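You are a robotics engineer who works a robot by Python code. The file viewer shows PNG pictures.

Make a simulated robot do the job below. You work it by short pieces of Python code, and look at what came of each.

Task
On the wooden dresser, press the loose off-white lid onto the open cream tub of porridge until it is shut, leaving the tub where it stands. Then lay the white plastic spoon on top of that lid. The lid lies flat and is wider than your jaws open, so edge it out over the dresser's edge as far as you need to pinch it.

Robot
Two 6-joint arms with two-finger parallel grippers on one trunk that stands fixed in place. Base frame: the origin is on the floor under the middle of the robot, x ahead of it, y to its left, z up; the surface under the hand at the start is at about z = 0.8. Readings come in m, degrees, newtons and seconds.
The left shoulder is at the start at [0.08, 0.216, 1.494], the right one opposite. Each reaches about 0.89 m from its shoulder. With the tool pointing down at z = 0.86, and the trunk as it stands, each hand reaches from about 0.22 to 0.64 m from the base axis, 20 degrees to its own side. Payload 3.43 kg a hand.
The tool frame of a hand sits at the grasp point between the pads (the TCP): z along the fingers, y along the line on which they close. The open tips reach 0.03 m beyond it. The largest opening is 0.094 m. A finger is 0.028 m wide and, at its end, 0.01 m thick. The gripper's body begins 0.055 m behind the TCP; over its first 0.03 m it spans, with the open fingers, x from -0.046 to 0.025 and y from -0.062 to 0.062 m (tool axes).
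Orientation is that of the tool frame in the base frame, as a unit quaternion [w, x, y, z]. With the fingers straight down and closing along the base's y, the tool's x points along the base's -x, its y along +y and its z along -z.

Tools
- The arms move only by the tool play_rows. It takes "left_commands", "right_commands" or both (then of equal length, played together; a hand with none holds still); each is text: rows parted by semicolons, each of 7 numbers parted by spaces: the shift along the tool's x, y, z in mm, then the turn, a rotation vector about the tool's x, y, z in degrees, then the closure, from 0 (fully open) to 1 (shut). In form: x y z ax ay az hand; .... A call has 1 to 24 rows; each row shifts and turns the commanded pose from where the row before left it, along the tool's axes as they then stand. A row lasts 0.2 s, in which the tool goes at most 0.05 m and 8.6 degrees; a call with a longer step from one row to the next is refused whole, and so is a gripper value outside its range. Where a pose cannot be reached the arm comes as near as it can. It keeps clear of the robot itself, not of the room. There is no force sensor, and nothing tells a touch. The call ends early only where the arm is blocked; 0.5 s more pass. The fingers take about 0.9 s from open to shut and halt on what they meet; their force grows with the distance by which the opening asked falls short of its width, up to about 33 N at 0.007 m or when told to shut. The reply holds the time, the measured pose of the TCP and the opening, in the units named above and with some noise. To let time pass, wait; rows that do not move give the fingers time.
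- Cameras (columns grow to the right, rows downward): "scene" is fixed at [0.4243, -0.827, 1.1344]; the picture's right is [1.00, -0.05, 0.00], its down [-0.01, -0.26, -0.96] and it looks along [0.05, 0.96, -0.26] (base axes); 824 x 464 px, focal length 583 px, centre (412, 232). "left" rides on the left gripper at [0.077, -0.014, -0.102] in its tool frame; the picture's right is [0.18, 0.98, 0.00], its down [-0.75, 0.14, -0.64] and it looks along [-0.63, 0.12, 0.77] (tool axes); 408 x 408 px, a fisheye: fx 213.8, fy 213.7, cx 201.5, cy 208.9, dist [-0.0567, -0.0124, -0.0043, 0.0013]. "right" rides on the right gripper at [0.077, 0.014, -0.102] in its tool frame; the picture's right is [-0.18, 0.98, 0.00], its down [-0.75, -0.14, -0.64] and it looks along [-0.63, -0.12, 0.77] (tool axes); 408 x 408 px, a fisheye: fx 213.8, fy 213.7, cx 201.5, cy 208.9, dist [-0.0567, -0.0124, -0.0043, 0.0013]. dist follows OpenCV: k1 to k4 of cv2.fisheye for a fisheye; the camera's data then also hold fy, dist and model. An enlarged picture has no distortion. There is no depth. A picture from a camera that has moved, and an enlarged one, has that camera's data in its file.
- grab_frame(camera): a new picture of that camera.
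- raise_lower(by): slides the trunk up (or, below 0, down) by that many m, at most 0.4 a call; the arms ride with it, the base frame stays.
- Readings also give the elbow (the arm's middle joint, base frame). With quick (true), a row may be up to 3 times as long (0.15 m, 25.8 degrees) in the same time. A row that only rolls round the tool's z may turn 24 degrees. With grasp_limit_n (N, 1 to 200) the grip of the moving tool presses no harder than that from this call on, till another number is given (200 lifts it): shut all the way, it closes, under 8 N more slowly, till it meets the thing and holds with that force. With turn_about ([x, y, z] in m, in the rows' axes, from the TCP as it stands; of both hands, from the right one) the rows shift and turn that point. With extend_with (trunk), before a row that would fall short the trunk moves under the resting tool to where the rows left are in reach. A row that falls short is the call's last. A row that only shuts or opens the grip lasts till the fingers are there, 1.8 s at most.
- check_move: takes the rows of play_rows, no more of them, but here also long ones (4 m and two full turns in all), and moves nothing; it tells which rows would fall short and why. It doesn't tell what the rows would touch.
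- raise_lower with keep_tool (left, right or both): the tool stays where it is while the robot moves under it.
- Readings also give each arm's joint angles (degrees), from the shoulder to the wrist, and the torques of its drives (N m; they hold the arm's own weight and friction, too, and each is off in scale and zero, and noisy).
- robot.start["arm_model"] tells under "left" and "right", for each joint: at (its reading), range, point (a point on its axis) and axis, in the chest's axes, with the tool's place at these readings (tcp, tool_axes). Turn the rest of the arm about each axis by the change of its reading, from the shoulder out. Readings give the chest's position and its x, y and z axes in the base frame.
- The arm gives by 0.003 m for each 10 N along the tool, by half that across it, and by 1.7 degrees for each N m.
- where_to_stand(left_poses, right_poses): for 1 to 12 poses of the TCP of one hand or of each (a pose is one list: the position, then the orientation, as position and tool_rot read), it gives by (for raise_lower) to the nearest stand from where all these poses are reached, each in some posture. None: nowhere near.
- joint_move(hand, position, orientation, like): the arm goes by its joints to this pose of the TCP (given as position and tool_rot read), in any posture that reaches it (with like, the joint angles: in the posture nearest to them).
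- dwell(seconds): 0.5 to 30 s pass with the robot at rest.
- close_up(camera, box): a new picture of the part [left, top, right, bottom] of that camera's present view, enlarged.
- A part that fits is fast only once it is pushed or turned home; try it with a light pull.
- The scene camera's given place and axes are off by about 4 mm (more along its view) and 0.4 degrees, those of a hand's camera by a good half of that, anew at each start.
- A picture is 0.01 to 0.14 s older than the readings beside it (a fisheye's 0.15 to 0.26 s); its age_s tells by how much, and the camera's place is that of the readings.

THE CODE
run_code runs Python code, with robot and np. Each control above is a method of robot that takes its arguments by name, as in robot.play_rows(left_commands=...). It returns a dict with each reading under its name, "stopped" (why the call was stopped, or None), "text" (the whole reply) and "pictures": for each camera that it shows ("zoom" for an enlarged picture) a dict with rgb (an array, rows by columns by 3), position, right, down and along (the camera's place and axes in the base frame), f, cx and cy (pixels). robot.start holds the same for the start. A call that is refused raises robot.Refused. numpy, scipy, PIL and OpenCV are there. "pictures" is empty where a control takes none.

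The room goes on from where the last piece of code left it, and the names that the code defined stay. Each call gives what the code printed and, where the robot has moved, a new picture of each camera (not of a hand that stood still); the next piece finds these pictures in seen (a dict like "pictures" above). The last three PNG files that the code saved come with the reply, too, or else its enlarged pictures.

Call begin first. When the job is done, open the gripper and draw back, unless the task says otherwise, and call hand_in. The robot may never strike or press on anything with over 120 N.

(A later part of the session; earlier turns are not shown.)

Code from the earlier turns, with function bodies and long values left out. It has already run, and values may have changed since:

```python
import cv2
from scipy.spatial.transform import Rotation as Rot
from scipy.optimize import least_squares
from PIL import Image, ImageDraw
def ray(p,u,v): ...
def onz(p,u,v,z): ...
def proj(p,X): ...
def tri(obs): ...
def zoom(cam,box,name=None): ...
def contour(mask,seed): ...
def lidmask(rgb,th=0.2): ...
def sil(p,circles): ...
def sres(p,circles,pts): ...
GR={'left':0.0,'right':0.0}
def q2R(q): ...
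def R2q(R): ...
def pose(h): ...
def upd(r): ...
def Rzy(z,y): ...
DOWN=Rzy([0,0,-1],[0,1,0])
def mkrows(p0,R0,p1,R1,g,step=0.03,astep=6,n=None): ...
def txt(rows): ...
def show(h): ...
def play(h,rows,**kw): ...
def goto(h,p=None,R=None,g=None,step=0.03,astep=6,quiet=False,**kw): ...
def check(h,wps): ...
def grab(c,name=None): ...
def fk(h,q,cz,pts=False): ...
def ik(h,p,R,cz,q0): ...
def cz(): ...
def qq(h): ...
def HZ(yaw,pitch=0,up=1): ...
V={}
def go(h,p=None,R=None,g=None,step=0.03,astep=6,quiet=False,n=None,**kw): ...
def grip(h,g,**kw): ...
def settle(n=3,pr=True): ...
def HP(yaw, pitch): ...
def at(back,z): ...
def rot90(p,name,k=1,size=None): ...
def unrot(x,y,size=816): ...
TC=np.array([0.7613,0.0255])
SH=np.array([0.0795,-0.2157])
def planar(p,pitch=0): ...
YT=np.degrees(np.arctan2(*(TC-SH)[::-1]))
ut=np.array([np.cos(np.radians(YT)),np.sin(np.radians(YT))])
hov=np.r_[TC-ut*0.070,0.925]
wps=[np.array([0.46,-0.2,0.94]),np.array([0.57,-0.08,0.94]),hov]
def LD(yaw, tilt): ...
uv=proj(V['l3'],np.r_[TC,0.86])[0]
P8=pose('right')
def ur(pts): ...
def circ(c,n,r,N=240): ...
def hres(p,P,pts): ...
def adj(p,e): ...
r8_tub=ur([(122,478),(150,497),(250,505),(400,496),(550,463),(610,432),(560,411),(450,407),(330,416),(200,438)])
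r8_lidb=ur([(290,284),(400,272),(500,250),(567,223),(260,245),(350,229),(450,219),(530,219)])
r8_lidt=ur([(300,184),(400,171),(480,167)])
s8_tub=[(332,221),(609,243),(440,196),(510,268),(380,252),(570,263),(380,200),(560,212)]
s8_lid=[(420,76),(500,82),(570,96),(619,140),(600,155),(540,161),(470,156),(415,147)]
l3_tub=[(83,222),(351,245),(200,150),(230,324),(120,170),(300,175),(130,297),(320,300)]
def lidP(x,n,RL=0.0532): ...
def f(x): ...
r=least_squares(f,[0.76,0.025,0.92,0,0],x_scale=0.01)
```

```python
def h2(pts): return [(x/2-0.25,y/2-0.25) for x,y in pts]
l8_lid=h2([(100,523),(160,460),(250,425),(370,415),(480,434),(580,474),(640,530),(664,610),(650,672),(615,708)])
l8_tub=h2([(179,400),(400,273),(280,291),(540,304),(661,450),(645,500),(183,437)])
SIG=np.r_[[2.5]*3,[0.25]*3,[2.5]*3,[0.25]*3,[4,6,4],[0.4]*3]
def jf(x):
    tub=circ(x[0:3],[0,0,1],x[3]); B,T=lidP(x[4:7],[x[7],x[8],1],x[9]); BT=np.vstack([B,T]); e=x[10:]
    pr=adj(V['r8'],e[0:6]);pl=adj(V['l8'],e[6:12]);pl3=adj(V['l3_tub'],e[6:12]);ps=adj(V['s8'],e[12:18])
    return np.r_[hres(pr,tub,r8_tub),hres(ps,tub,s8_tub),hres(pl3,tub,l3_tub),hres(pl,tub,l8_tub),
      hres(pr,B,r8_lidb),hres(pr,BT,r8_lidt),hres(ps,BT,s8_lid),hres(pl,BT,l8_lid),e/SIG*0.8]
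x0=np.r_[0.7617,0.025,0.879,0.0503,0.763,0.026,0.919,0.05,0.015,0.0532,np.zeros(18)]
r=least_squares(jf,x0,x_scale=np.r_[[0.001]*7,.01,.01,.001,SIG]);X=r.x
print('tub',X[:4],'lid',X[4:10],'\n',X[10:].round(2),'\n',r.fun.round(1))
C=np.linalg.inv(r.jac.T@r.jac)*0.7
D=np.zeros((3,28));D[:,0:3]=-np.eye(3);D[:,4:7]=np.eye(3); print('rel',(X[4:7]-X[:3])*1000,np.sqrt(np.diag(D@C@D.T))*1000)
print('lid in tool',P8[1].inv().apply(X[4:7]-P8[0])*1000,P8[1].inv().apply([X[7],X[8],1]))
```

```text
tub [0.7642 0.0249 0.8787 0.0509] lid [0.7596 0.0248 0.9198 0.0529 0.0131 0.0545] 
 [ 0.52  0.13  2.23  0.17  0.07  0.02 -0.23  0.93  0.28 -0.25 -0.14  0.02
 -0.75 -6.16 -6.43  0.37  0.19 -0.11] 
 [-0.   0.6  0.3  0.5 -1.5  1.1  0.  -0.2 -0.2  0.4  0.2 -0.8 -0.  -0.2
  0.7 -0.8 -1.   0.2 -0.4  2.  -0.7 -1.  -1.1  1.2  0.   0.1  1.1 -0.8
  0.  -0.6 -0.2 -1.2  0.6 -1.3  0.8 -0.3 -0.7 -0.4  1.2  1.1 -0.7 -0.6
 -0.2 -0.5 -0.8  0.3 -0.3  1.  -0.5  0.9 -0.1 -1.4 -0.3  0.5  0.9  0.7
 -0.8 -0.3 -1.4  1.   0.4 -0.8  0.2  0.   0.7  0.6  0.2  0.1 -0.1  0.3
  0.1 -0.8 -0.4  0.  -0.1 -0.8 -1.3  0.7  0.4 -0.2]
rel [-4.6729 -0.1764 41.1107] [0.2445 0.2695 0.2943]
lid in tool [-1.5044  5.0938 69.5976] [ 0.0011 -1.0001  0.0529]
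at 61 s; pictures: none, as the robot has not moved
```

```python
TUB=X[:3].copy(); RT=X[3]; RL=X[9]; E=X[10:].copy()
Lt=P8[1].inv().apply(X[4:7]-P8[0]); nt=P8[1].inv().apply([X[7],X[8],1]); nt/=np.linalg.norm(nt)
u3=np.r_[ut,0]; w3=np.array([-ut[1],ut[0],0])
def lidpose(fwd,lat,up,pitch=7.0):
    R=HP(YT,pitch); L=TUB+u3*fwd+w3*lat+[0,0,up]
    return L-R.apply(Lt),R
def rel():
    p,R=pose('right'); L=p+R.apply(Lt); n=R.apply(nt)
    print('lid rel fwd,lat,up',(np.array([(L-TUB)@u3,(L-TUB)@w3,(L-TUB)[2]])*1000).round(1),'tilt fwd/lat',np.degrees([n@u3,n@w3]).round(1)); return L,n
def overlay(p,curves,name,rot=False,scale=1):
    im=Image.fromarray(p['rgb']); im=im.resize((im.width*scale,im.height*scale),Image.BICUBIC); d=ImageDraw.Draw(im)
    for P,col in curves:
        for a,b in proj(p,P[::3]): 
            a=(a+.5)*scale-.5;b=(b+.5)*scale-.5; d.rectangle([a-.5,b-.5,a+.5,b+.5],fill=col)
    if rot: im=im.rotate(-90,expand=True)
    im.save(name)
def look3(ov=True):
    robot.dwell(seconds=0.5)
    L,n=rel(); B,T=lidP(L,n,RL); tub=circ(TUB,[0,0,1],RT)
    cv=[(tub,(255,0,0)),(B,(0,0,255)),(T,(0,160,0))] if ov else []
    V['r']=zoom('right',[140,80,280,220]);V['l']=zoom('left',[130,150,230,250]);V['s']=zoom('scene',[535,205,673,283])
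    overlay(adj(V['r'],E[0:6]),cv,'a.png',True,2);overlay(adj(V['l'],E[6:12]),cv,'b.png',False,2);overlay(adj(V['s'],E[12:18]),cv,'c.png')
p,R=lidpose(0.0033,0,0.014); print(p, check('right',[(p,R)]))
goto('right',p,R,step=0.006,astep=2)
look3()
```

```text
[0.7033 0.0018 0.9062] every row is in reach
right p [0.7045 0.0026 0.9067] z [ 0.936  0.332 -0.115] y [-0.108 -0.04  -0.993] w 0.0085 q [-19.2, 21.6, 0.0, 49.8, -2.0, 12.1, -88.2] tq [0.13, 15.57, 0.25, 8.83, -0.07, 1.54, -0.13]
lid rel fwd,lat,up [ 4.8  0.4 14.9] tilt fwd/lat [9.6 0. ]
at 63 s; pictures: scene, right, a.png, b.png, c.png
```

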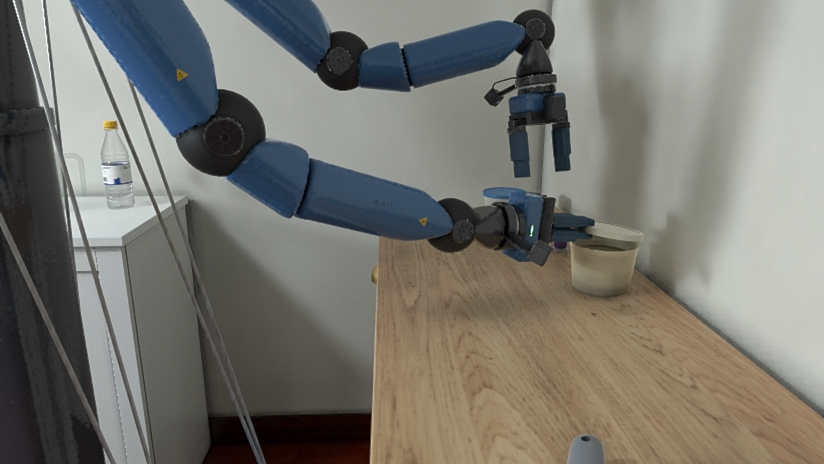

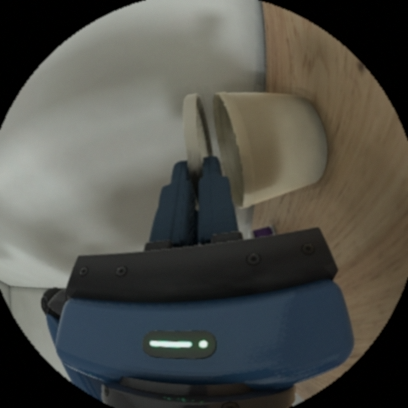

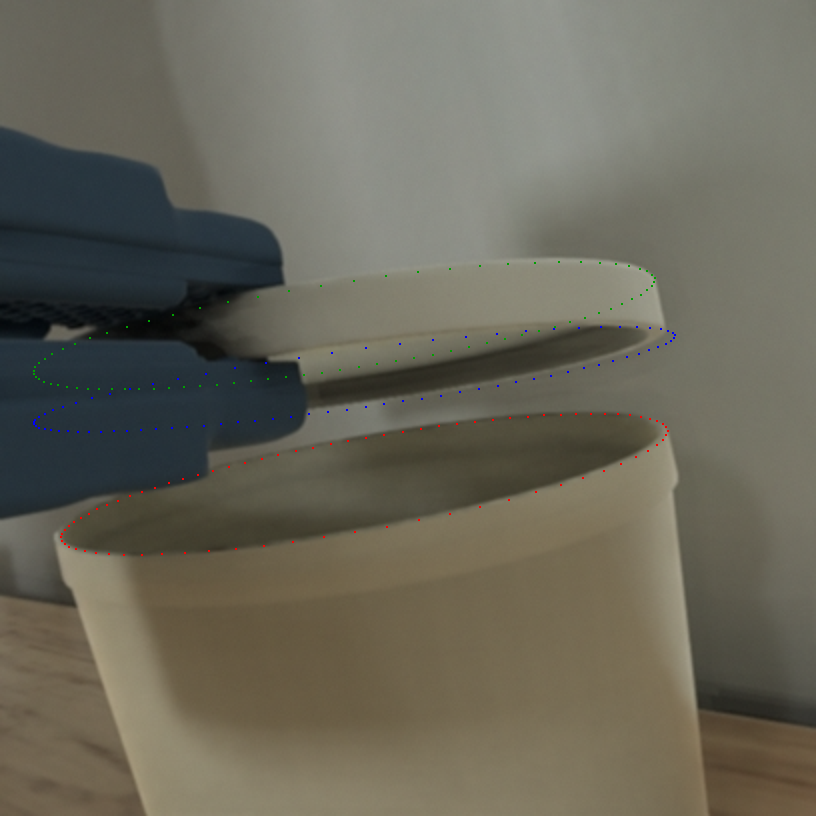

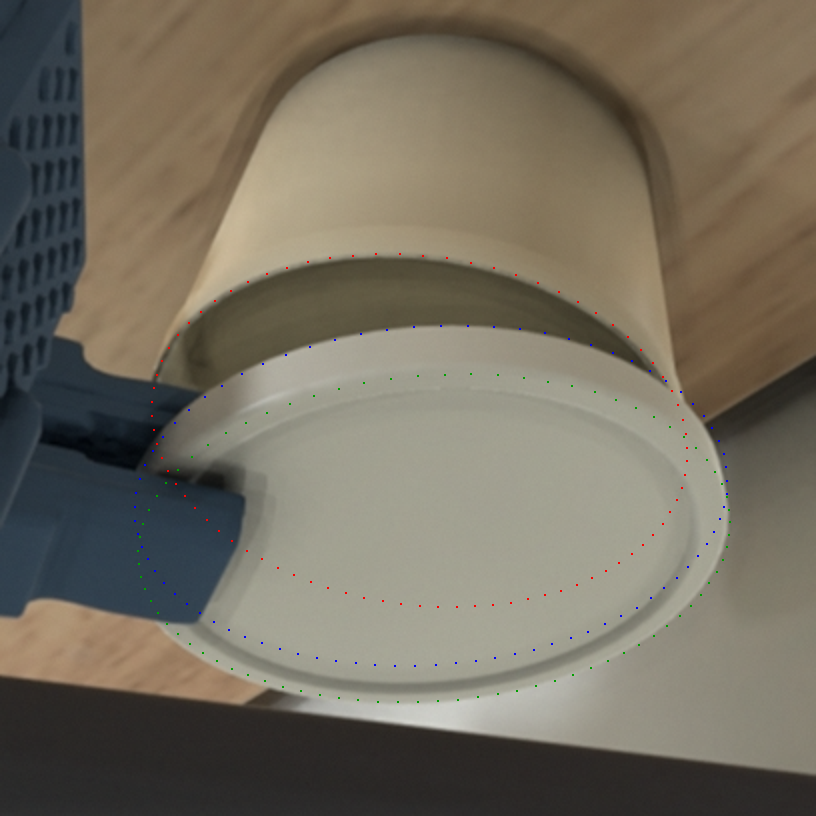

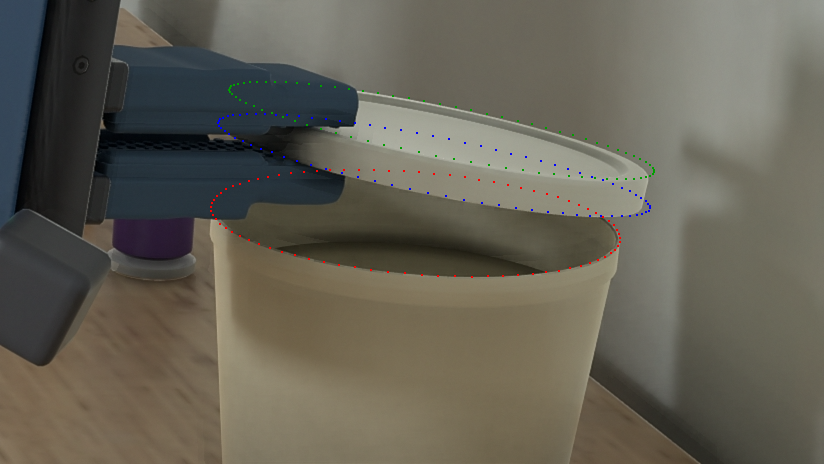

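```python
V['r9'],V['l9'],V['s9']=V['r'],V['l'],V['s']; P9=pose('right')
r9_tub=ur([(55,537),(100,551),(160,555),(300,541),(450,516),(600,473),(667,430),(640,416),(570,412),(450,421),(300,444)])
r9_lidb=ur([(320,405),(450,387),(580,362),(650,341),(666,331),(600,322),(500,327),(400,339),(300,354)])
r9_lidt=ur([(300,285),(400,270),(500,261),(570,258)])
l9_lid=h2([(137,470),(200,392),(300,346),(440,324),(570,339),(670,392),(715,450),(729,515),(690,610),(600,668),(500,695),(400,702),(280,686),(180,639)])
l9_tub=h2([(153,385),(200,313),(300,266),(390,255),(500,270),(600,318),(660,372)])
s9_lid=[(648,178),(643,205),(600,216),(500,205),(400,186),(400,97),(500,116),(600,146)]
s9_tub=[(300,259),(400,274),(470,277),(560,271),(619,240)]
def jf2(x):
    a=jf(x[:28]); y=x[28:]; e=x[10:28]
    tub=circ(x[0:3],[0,0,1],x[3]); B,T=lidP(y[0:3],[y[3],y[4],1],x[9]); BT=np.vstack([B,T])
    pr=adj(V['r9'],e[0:6]+y[5:11]);pl=adj(V['l9'],e[6:12]);ps=adj(V['s9'],e[12:18])
    return np.r_[a,hres(pr,tub,r9_tub),hres(ps,tub,s9_tub)/1.5,hres(pl,tub,l9_tub),hres(pr,B,r9_lidb),hres(pr,BT,r9_lidt),hres(ps,BT,s9_lid)/1.5,hres(pl,BT,l9_lid),y[5:11]/np.array([1,1,1,.2,.2,.2])*0.8]
L,n=rel()
r=least_squares(jf2,np.r_[X,L,n[:2]/n[2],np.zeros(6)],x_scale=np.r_[[0.001]*7,.01,.01,.001,SIG,[.001]*3,.01,.01,1,1,1,.2,.2,.2],loss='soft_l1');X2=r.x
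print('tub',X2[:4],'RL',X2[9],'lid',X2[28:33],X2[33:].round(2),X2[10:28].round(2),np.std(r.fun))
d=X2[28:31]-X2[:3]; print('rel',d@u3*1000,d@w3*1000,d[2]*1000)
print('lid in tool',P9[1].inv().apply(X2[28:31]-P9[0])*1000,P9[1].inv().apply([X2[31],X2[32],1]), P8[1].inv().apply(X2[4:7]-P8[0])*1000)
```

```text
lid rel fwd,lat,up [ 4.8  0.4 14.9] tilt fwd/lat [9.6 0. ]
tub [0.7641 0.0243 0.8781 0.051 ] RL 0.05451370847373369 lid [0.7674 0.0266 0.8937 0.1536 0.0586] [ 0.9   0.57  0.38 -0.3   0.13 -0.05] [ 0.33 -0.17  2.11 -0.01  0.08 -0.04  0.03  1.28 -0.29 -0.45  0.06  0.05
 -0.91 -9.36 -5.58  0.27  0.04 -0.02] 0.7758240139623788
rel 3.8361014967843614 1.0680751748405994 15.532118638091564
lid in tool [-1.5629  5.209  68.3497] [-0.0023 -1.0123  0.0485] [-1.3633  5.5273 69.5113]
at 63 s; pictures: none, as the robot has not moved
```

```python
TUB=X2[:3].copy();RT=X2[3];E=X2[10:28].copy()
Lt=np.array([-1.5,5.3,68.7])/1000; nt=np.array([-0.001,-1,0.05]);nt/=np.linalg.norm(nt)
def nudge(h,d,n=3,rv=(0,0,0),**kw):
    p,R=pose(h); rows=mkrows(p,R,p+np.array(d),Rot.from_rotvec(np.radians(rv))*R,GR[h],n=n); r=play(h,rows,**kw); show(h); print('   moved mm',((pose(h)[0]-p)*1000).round(1)); return r
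nudge('right',-w3*0.0008+[0,0,-0.009],n=4)
look3()
```

```text
right p [0.7025 0.0028 0.8977] z [ 0.936  0.332 -0.115] y [-0.108 -0.04  -0.993] w 0.0085 q [-19.1, 22.6, 0.0, 46.4, -2.0, 14.5, -88.2] tq [0.26, 16.03, -0.32, 8.06, -0.01, 1.46, -0.18]
   moved mm [-2.   0.2 -9. ]
lid rel fwd,lat,up [2.4 1.9 6.4] tilt fwd/lat [9.4 0.2]
at 64 s; pictures: scene, right, a.png, b.png, c.png
```

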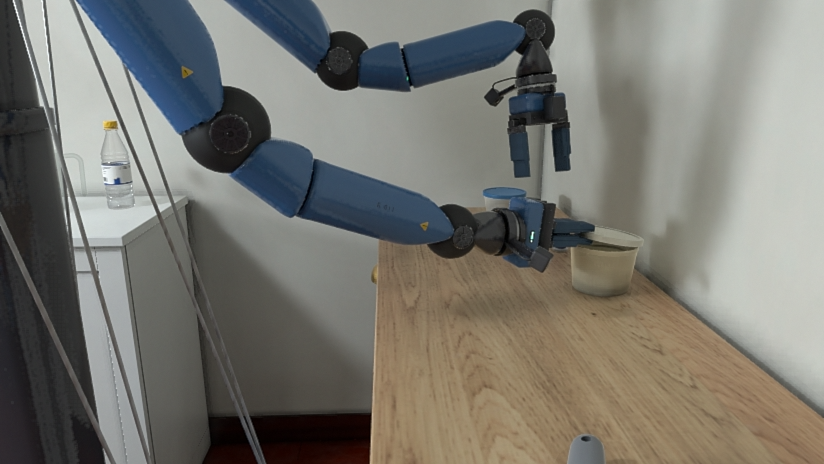

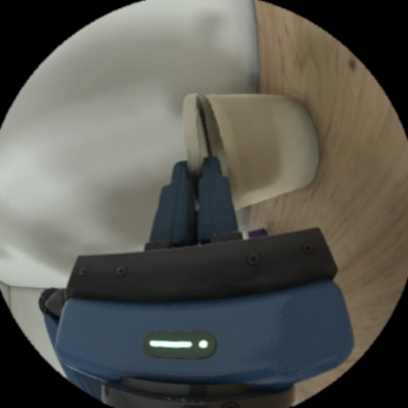

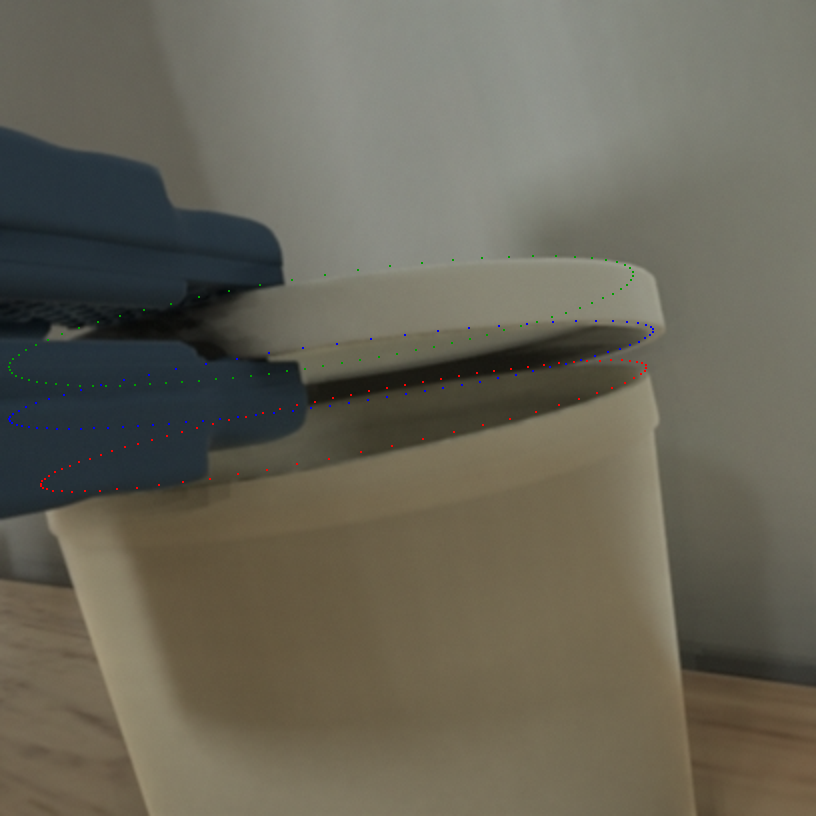

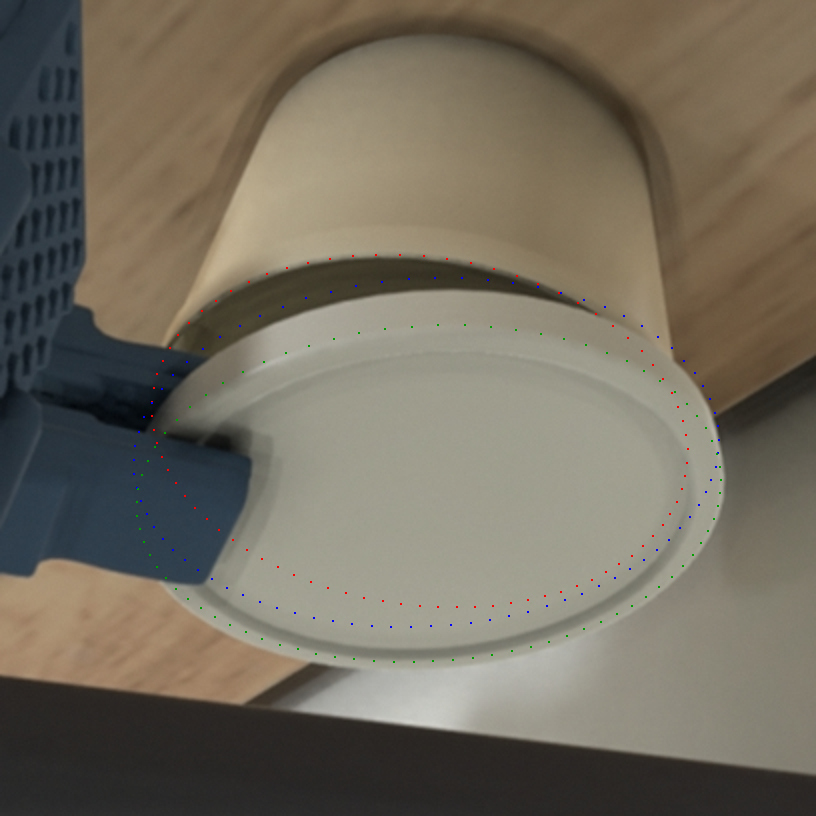

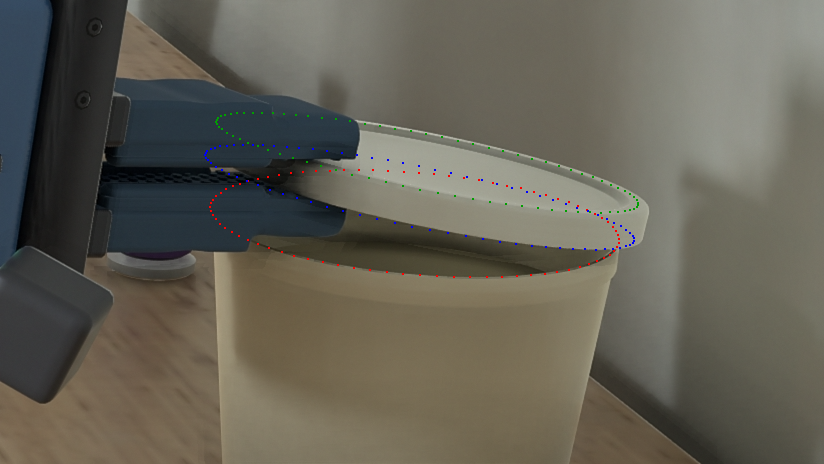

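```python
nudge('right',[0,0,-0.002],n=2)
nudge('right',-u3*0.0035,n=3)
look3(False)
V['s']=zoom('scene',[535,215,683,300],'c.png')
```

```text
right p [0.7032 0.0031 0.8945] z [ 0.936  0.332 -0.115] y [-0.108 -0.04  -0.993] w 0.0085 q [-19.1, 22.8, 0.0, 45.7, -2.0, 15.0, -88.2] tq [0.26, 16.3, -1.52, 8.54, -0.07, 1.45, -0.12]
   moved mm [ 0.7  0.3 -3.2]
right p [0.7    0.0017 0.895 ] z [ 0.936  0.332 -0.115] y [-0.108 -0.04  -0.993] w 0.0085 q [-19.1, 21.9, 0.0, 47.1, -1.9, 14.4, -88.4] tq [-0.77, 15.47, 0.01, 8.0, 0.0, 1.41, -0.14]
   moved mm [-3.2 -1.4  0.5]
lid rel fwd,lat,up [-0.4  1.7  3.7] tilt fwd/lat [9.4 0.2]
at 66 s; pictures: scene, right, a.png, b.png, c.png
```

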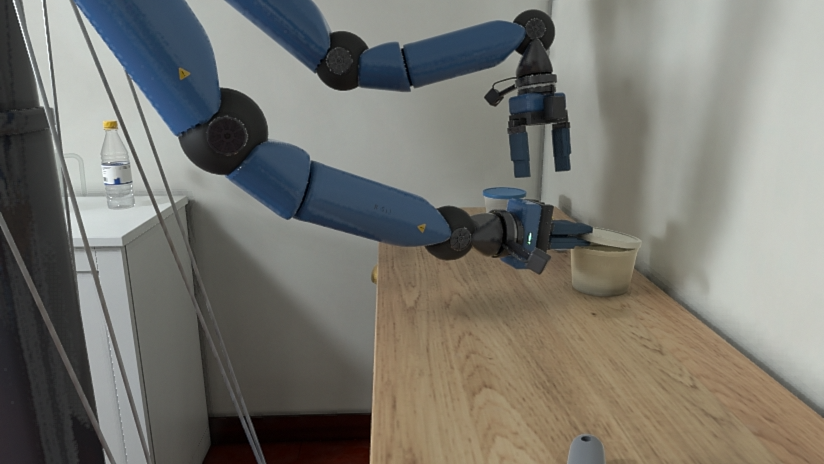

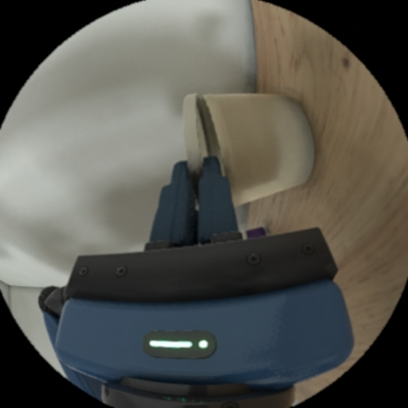

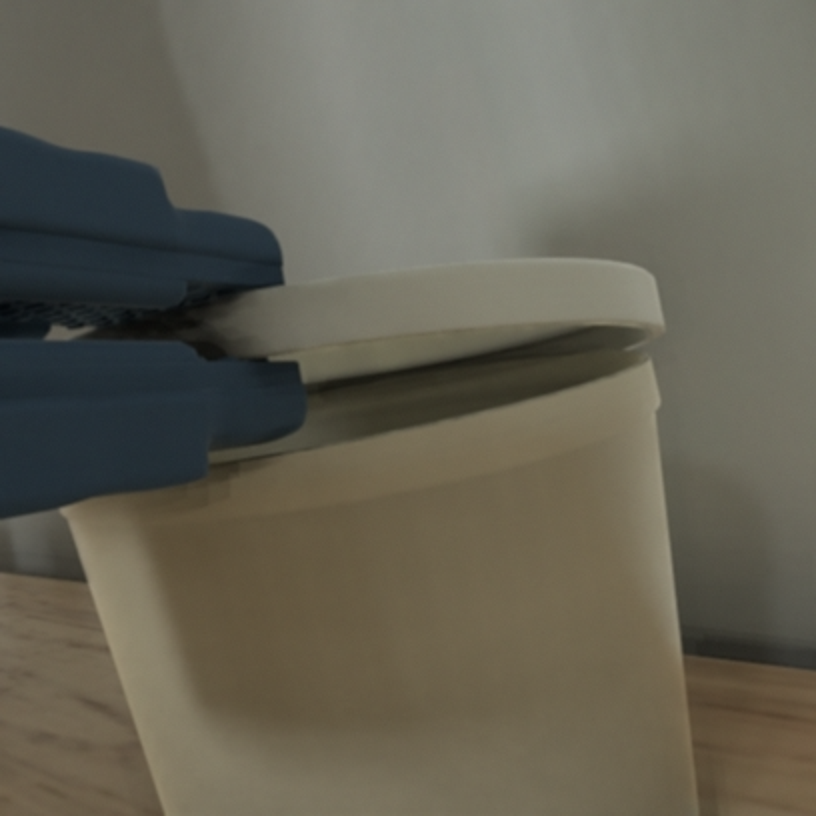

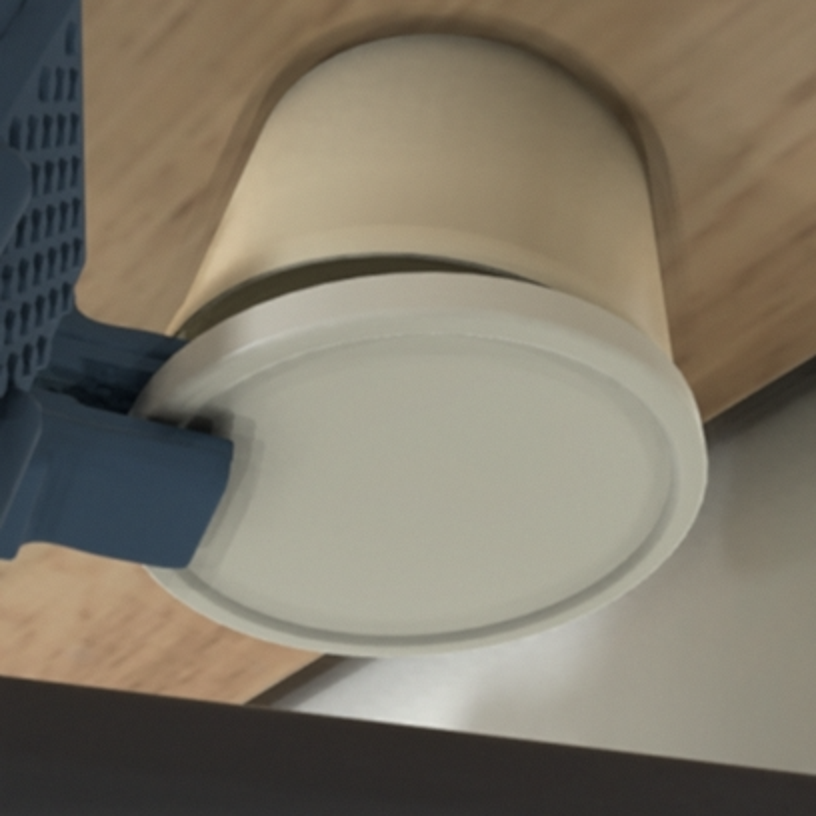

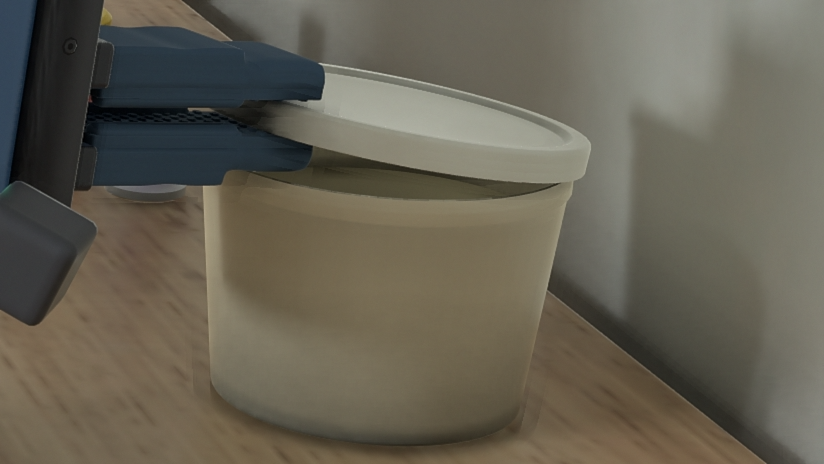

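```python
nudge('right',[0,0,0.0012],n=1)
grip('right',0.845)
look3(False)
V['s']=zoom('scene',[535,215,683,300],'c.png')
```

```text
right p [0.7002 0.0017 0.8954] z [ 0.936  0.332 -0.115] y [-0.108 -0.04  -0.993] w 0.0085 q [-19.1, 21.9, 0.0, 47.1, -1.9, 14.4, -88.3] tq [0.25, 16.28, -0.71, 9.07, -0.19, 1.47, -0.16]
   moved mm [0.2 0.  0.4]
width 0.0147
lid rel fwd,lat,up [-0.6  0.5  5.2] tilt fwd/lat [9.4 0.2]
at 68 s; pictures: scene, right, a.png, b.png, c.png
```

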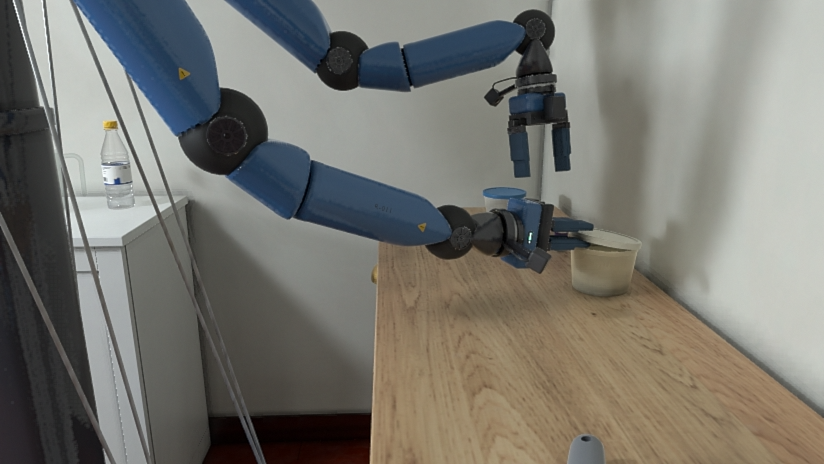

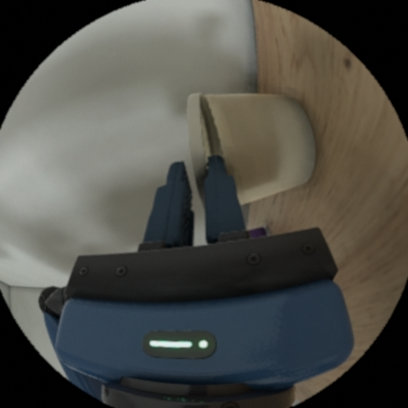

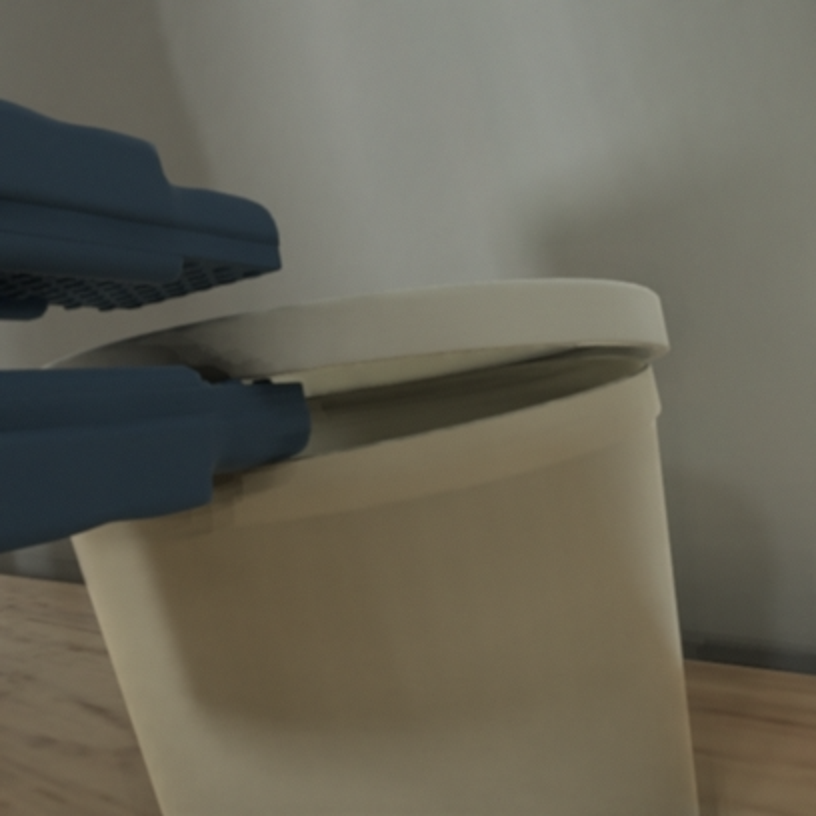

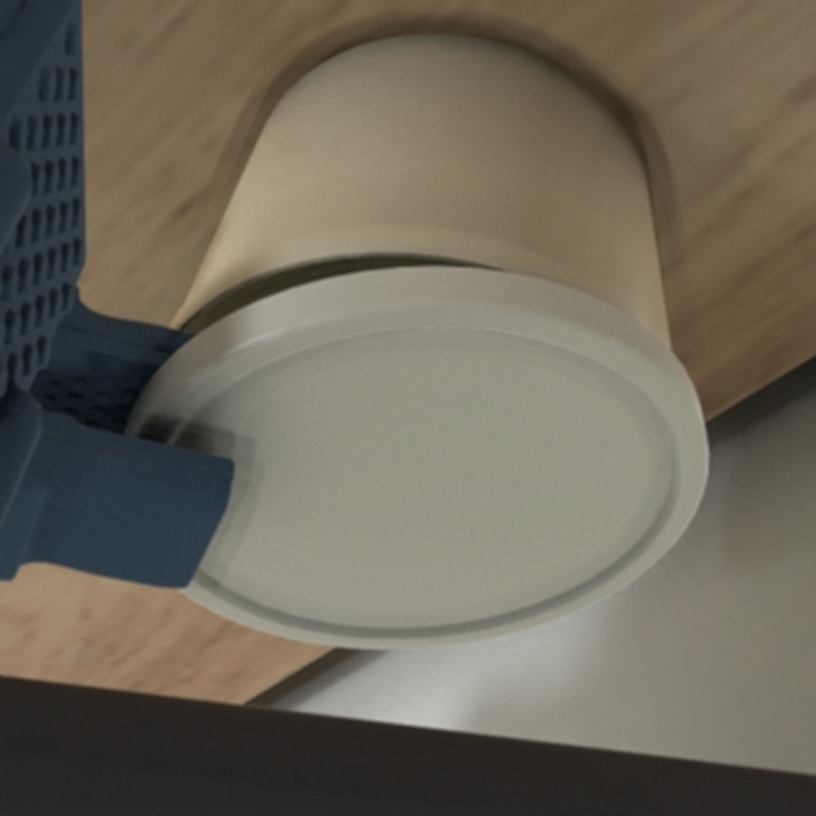

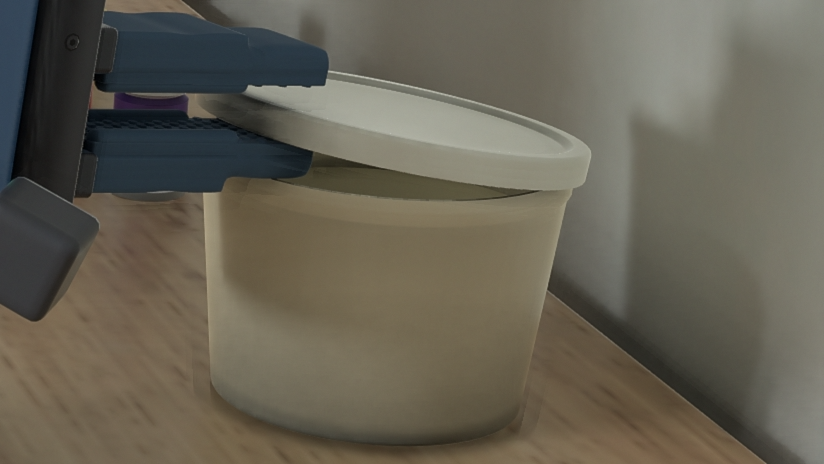

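```python
rows=[[0,-1.2,0,0,0,0,0.845]]+[[0,0,-2.0,0,0,0,0.845]]*12+[[0,0,-5,0,0,0,0.845]]*2
play('right',rows); show('right')
look3(False)
V['s']=zoom('scene',[535,215,683,300],'c.png')
```

```text
right p [ 0.668  -0.0097  0.9008] z [ 0.936  0.332 -0.117] y [-0.109 -0.042 -0.993] w 0.0147 q [-19.1, 14.0, 0.0, 60.2, -3.3, 9.1, -86.9] tq [-0.06, 14.58, -0.68, 8.41, -0.09, 1.55, -0.04]
lid rel fwd,lat,up [-34.4   1.6   9.3] tilt fwd/lat [9.5 0.2]
at 72 s; pictures: scene, right, a.png, b.png, c.png
```

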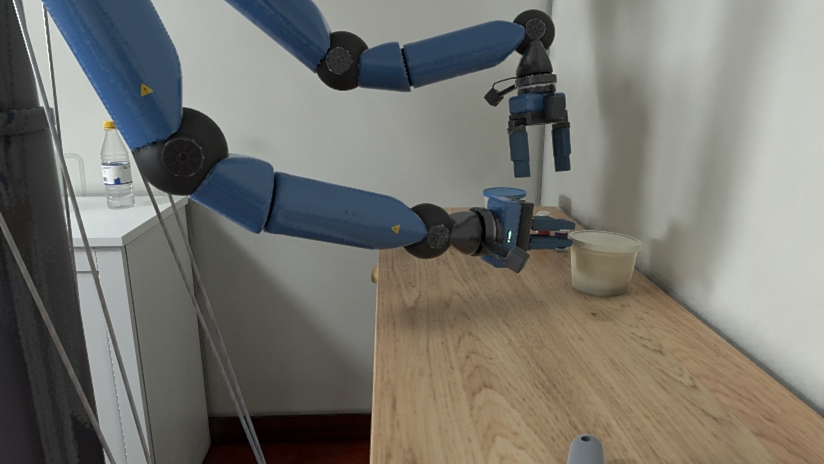

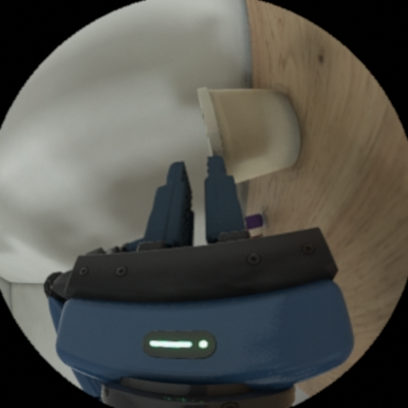

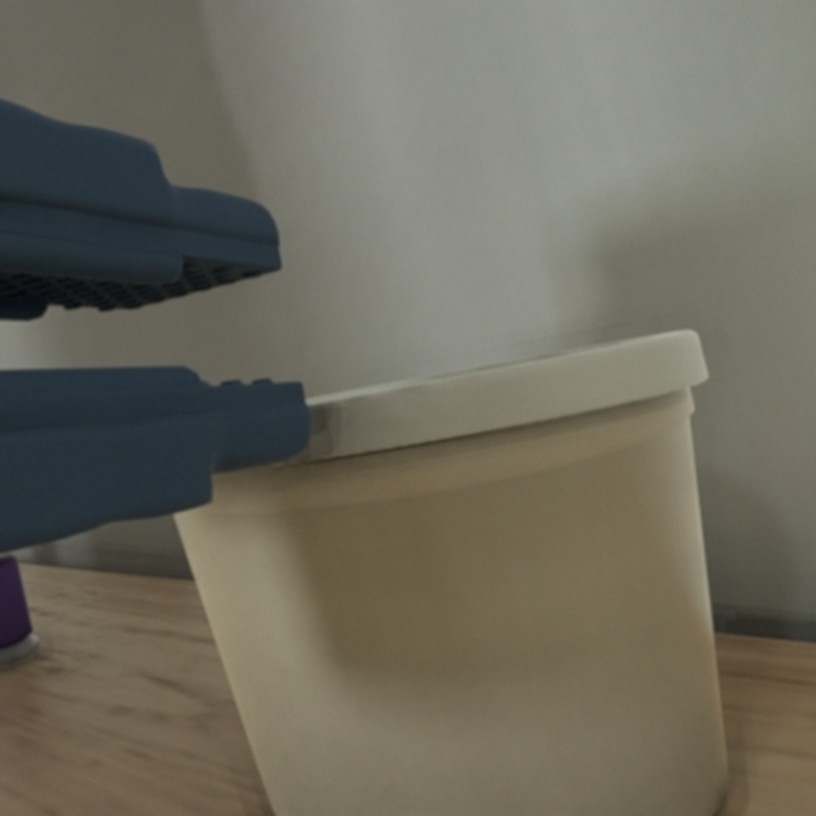

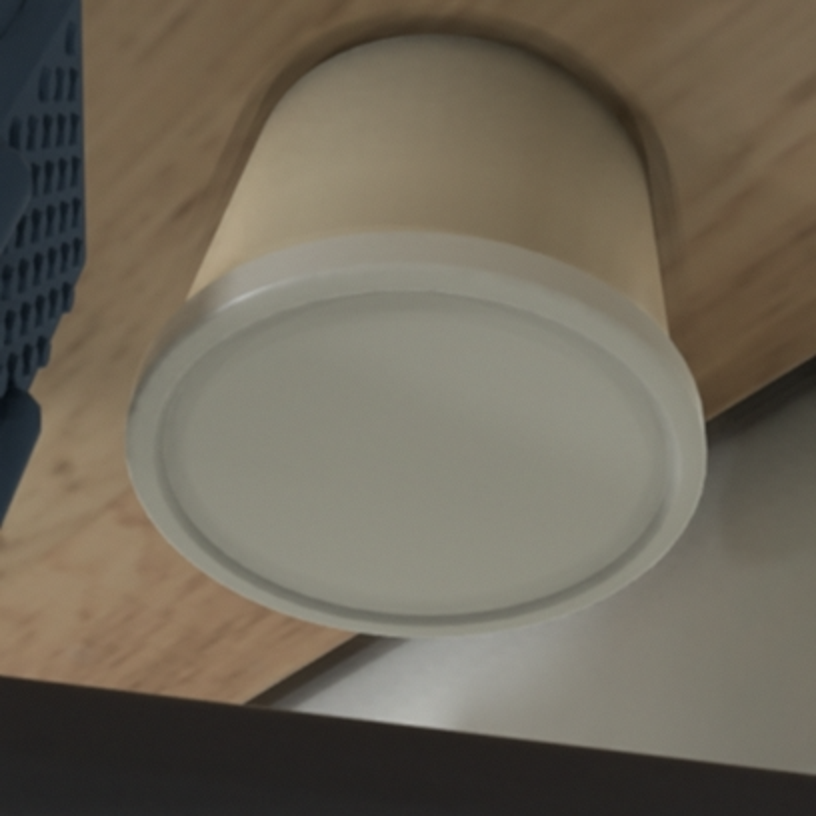

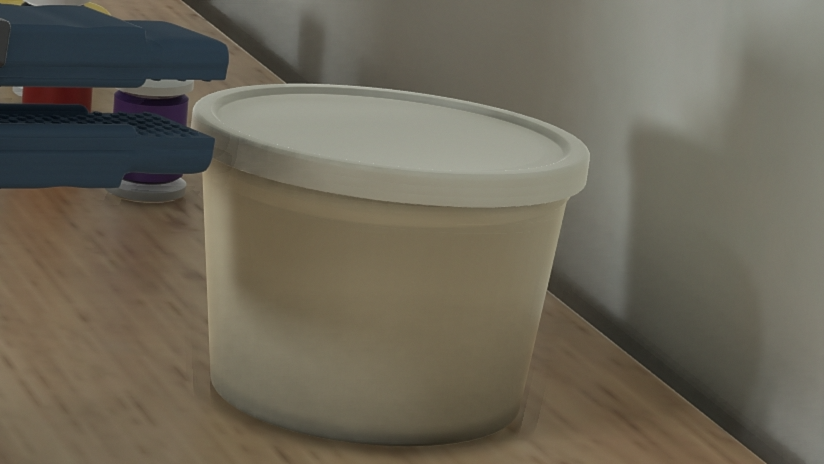

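```python
p,R=pose('right')
goto('right',p-u3*0.035+[0,0,0.0],HP(YT,7),g=0.45,step=0.01)
robot.dwell(seconds=0.5)
uv=proj(grab('right'),TUB)[0];print(uv)
V['r']=zoom('right',[uv[0]-45,uv[1]-50,uv[0]+55,uv[1]+50]); rot90(V['r'],'a.png',size=816)
V['s']=zoom('scene',[535,215,673,293],'c.png')
```

```text
right p [ 0.6359 -0.0218  0.9008] z [ 0.934  0.333 -0.125] y [-0.119 -0.039 -0.992] w 0.0519 q [-19.1, 7.5, 0.0, 69.6, -5.0, 5.9, -84.9] tq [-0.32, 11.72, -0.2, 8.92, -0.04, 1.32, -0.1]
[206.4678 127.6979]
at 73 s; pictures: scene, right, a.png, c.png
```

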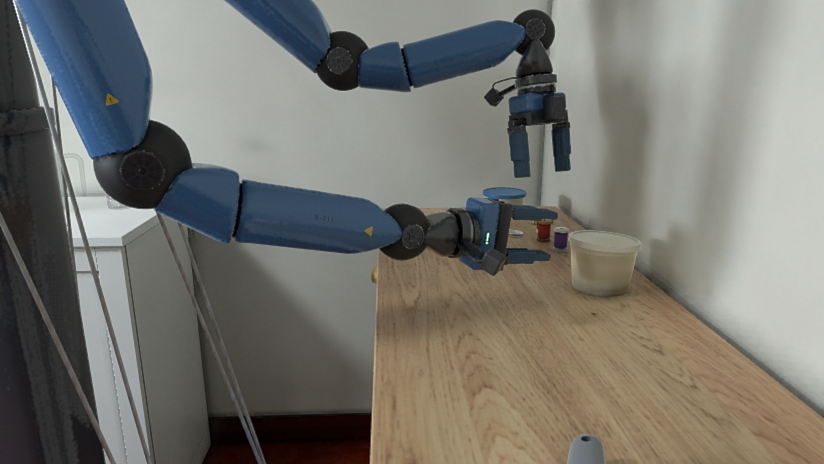

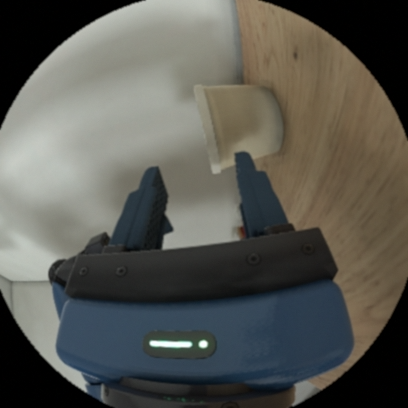

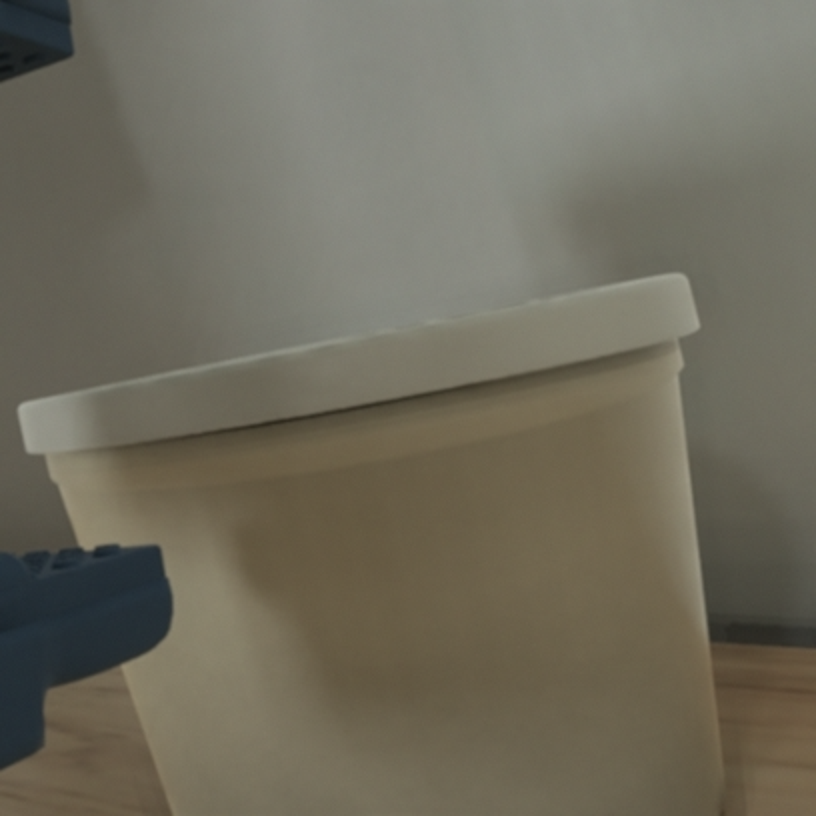

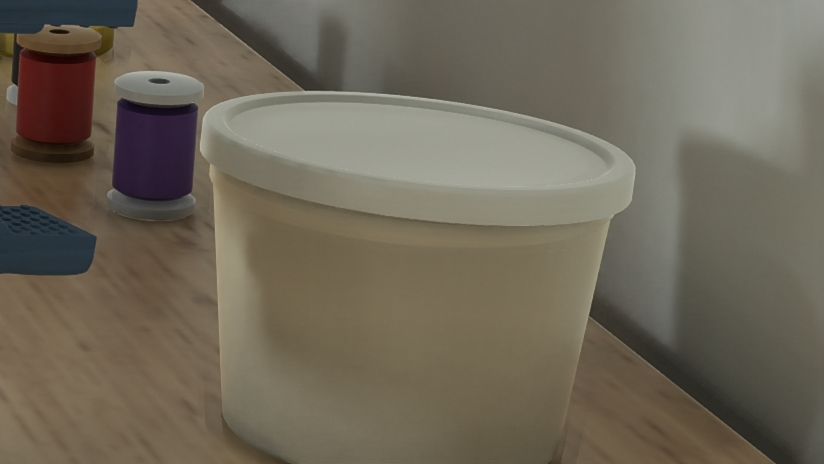

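```python
V['r10'],V['s10'],V['l10']=V['r'],V['s'],V['l']
r10_b=ur([(26,452),(100,449),(200,435),(300,417),(400,398),(500,378),(600,355),(699,327)])
r10_t=ur([(30,402),(150,377),(300,346),(450,318),(600,286),(670,273)])
r10_band=ur([(52,483),(683,367),(150,491),(330,474),(550,421)])
s10=[(200,148),(215,166),(300,198),(400,218),(520,227),(600,218),(631,203),(635,175),(600,141),(520,114),(420,97),(320,91),(240,97)]
s10_band=[(210,177),(400,244),(500,247)]
l10=h2([(126,440),(150,355),(230,270),(320,237),(400,230),(500,242),(600,283),(670,343),(707,450),(670,540),(560,617),(430,638),(300,615),(190,555),(140,495)])
def f(x):
    B,T=lidP(x[:3],[x[3],x[4],1],X2[9]);BT=np.vstack([B,T]); band=circ(TUB-[0,0,x[5]],[0,0,1],RT)
    pr=adj(V['r10'],E[0:6]+x[6:12]);pl=adj(V['l10'],E[6:12]);ps=adj(V['s10'],E[12:18])
    return np.r_[hres(pr,BT,r10_b),hres(pr,BT,r10_t),hres(pr,band,r10_band),hres(ps,BT,s10)/1.5,hres(ps,band,s10_band)/1.5,hres(pl,BT,l10),x[6:12]/np.array([1,1,1,.2,.2,.2])*.8]
r=least_squares(f,np.r_[TUB,0,0,0.007,np.zeros(6)],x_scale=np.r_[[.001]*3,.01,.01,.001,1,1,1,.2,.2,.2],loss='soft_l1')
print((r.x[:3]-TUB)*1000,np.degrees(r.x[3:5]),r.x[5:],r.fun.round(1))
for c in (1.39,1.35,1.30,1.25):
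  for pt in (50,60,70,80):
    R=HP(YT,pt); p=np.r_[TUB[:2],0.885]-R.apply([0,0,0.03]); print(c,pt,ik('right',p,R,c,[-19,40,0,50,0,-60,-90]))
```

```text
[-0.0094 -0.1063 -2.7414] [3.0951 2.0094] [ 0.0077  0.2684 -0.3409  0.1611  0.2087  0.008  -0.0829] [-0.  -0.1  0.5  0.2 -0.  -0.2 -1.  -0.4 -0.2  0.   0.3 -0.8  0.2 -0.2
  0.2  0.6 -0.3  2.3 -0.9 -1.8 -1.7 -0.8  0.4  0.8 -0.9 -0.2  1.7 -1.7
  0.3  0.7  0.3 -0.3 -1.   0.1  0.   2.2 -2.6  0.4  1.2  0.7  0.1 -1.2
 -1.6  1.6 -2.7  0.   0.7 -0.7 -1.2  0.5  0.2 -0.3  0.1  0.8  0.  -0.3]
1.39 50 (array([-19.3,  40.4,   0. ,  43. ,   0.2, -43.4, -90.3]), 0.0)
1.39 60 (array([-19.3,  51. ,   0. ,  26.9,   0.2, -47.9, -90.3]), 0.0)
1.39 70 (array([-19.3,  59.7,   0. ,  12.5,   0.1, -48.8, -90.2]), 16.1)
1.39 80 (array([-19.3,  60.9,   0. ,  12.5,   0.1, -54.9, -90.2]), 38.6)
1.35 50 (array([-19.3,  38.7,   0. ,  53.3,   0.2, -52. , -90.3]), 0.0)
1.35 60 (array([-19.3,  47.2,   0. ,  41.8,   0.1, -59. , -90.2]), 0.0)
1.35 70 (array([-19.3,  63.2,   0. ,  12.5,   0.1, -54.8, -90.2]), 4.3)
1.35 80 (array([-19.3,  64.3,   0. ,  12.5,   0.1, -60.4, -90.2]), 27.8)
1.3 50 (array([-19.3,  38.7,   0. ,  62.3,   0.2, -61. , -90.2]), 0.0)
1.3 60 (array([-19.3,  46.5,   0. ,  52.1,   0.1, -68.6, -90.2]), 0.0)
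1.3 70 (array([-19.3,  58. ,   0. ,  32.5,   0.1, -70.5, -90.2]), 0.0)
1.3 80 (array([-19.3,  68.6,   0. ,  12.5,   0. , -67. , -90.2]), 17.0)
1.25 50 (array([-19.3,  40.1,   0. ,  68.8,   0.2, -68.9, -90.2]), 0.0)
1.25 60 (array([-19.3,  47.7,   0. ,  58.8,   0.1, -76.5, -90.2]), 0.0)
1.25 70 (array([-19.3,  57.6,   0. ,  42.4,   0.1, -80. , -90.2]), 0.0)
1.25 80 (array([-19.3,  72.8,   0. ,  12.5,   0. , -73.1, -90.2]), 9.1)
at 73 s; pictures: none, as the robot has not moved
```

```python
goto('right',[0.64,-0.02,0.95],HP(YT,30),g=1.0,step=0.015,astep=4)
r=upd(robot.raise_lower(by=-0.07,keep_tool='both')); print(r['stopped'],cz())
RP=HP(YT,63); CT=np.array([0,0.007,0.029])
def presspose(fwd,lat,z): return TUB*[1,1,0]+u3*fwd+w3*lat+[0,0,z]-RP.apply(CT)
p=presspose(-0.012,-0.002,0.915); print(p,check('right',[(p-u3*0.03+[0,0,0.02],RP),(p,RP),(p-[0,0,0.055],RP)]))
goto('right',p-u3*0.03+[0,0,0.02],RP,step=0.015,astep=4)
goto('right',p,RP,step=0.01)
robot.dwell(seconds=0.5)
V['l']=zoom('left',[130,150,230,250]);Image.fromarray(V['l']['rgb']).resize((816,816),Image.BICUBIC).save('b.png')
V['s']=zoom('scene',[535,195,683,280],'c.png')
```

```text
right p [ 0.6401 -0.0189  0.951 ] z [ 0.821  0.283 -0.496] y [-0.468 -0.165 -0.868] w 0.0096 q [-19.5, 9.3, 0.0, 90.0, -0.6, -39.1, -89.6] tq [-0.57, 12.2, -0.29, 9.39, -0.14, 1.18, -0.2]
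None 1.3198
[0.747  0.0161 0.944 ] every row is in reach
right p [0.7182 0.0062 0.9624] z [ 0.43   0.159 -0.889] y [-0.836 -0.301 -0.458] w 0.0001 q [-19.1, 41.9, 0.0, 67.3, 0.4, -82.0, -90.6] tq [0.0, 20.87, 0.09, 9.18, -0.13, 0.82, -0.05]
right p [0.7466 0.0161 0.9445] z [ 0.428  0.143 -0.893] y [-0.841 -0.298 -0.451] w 0.0001 q [-19.3, 48.0, 0.0, 52.5, -0.4, -73.6, -90.0] tq [-0.38, 21.81, 0.25, 8.87, -0.01, 0.78, -0.06]
at 81 s; pictures: scene, right, b.png, c.png
```

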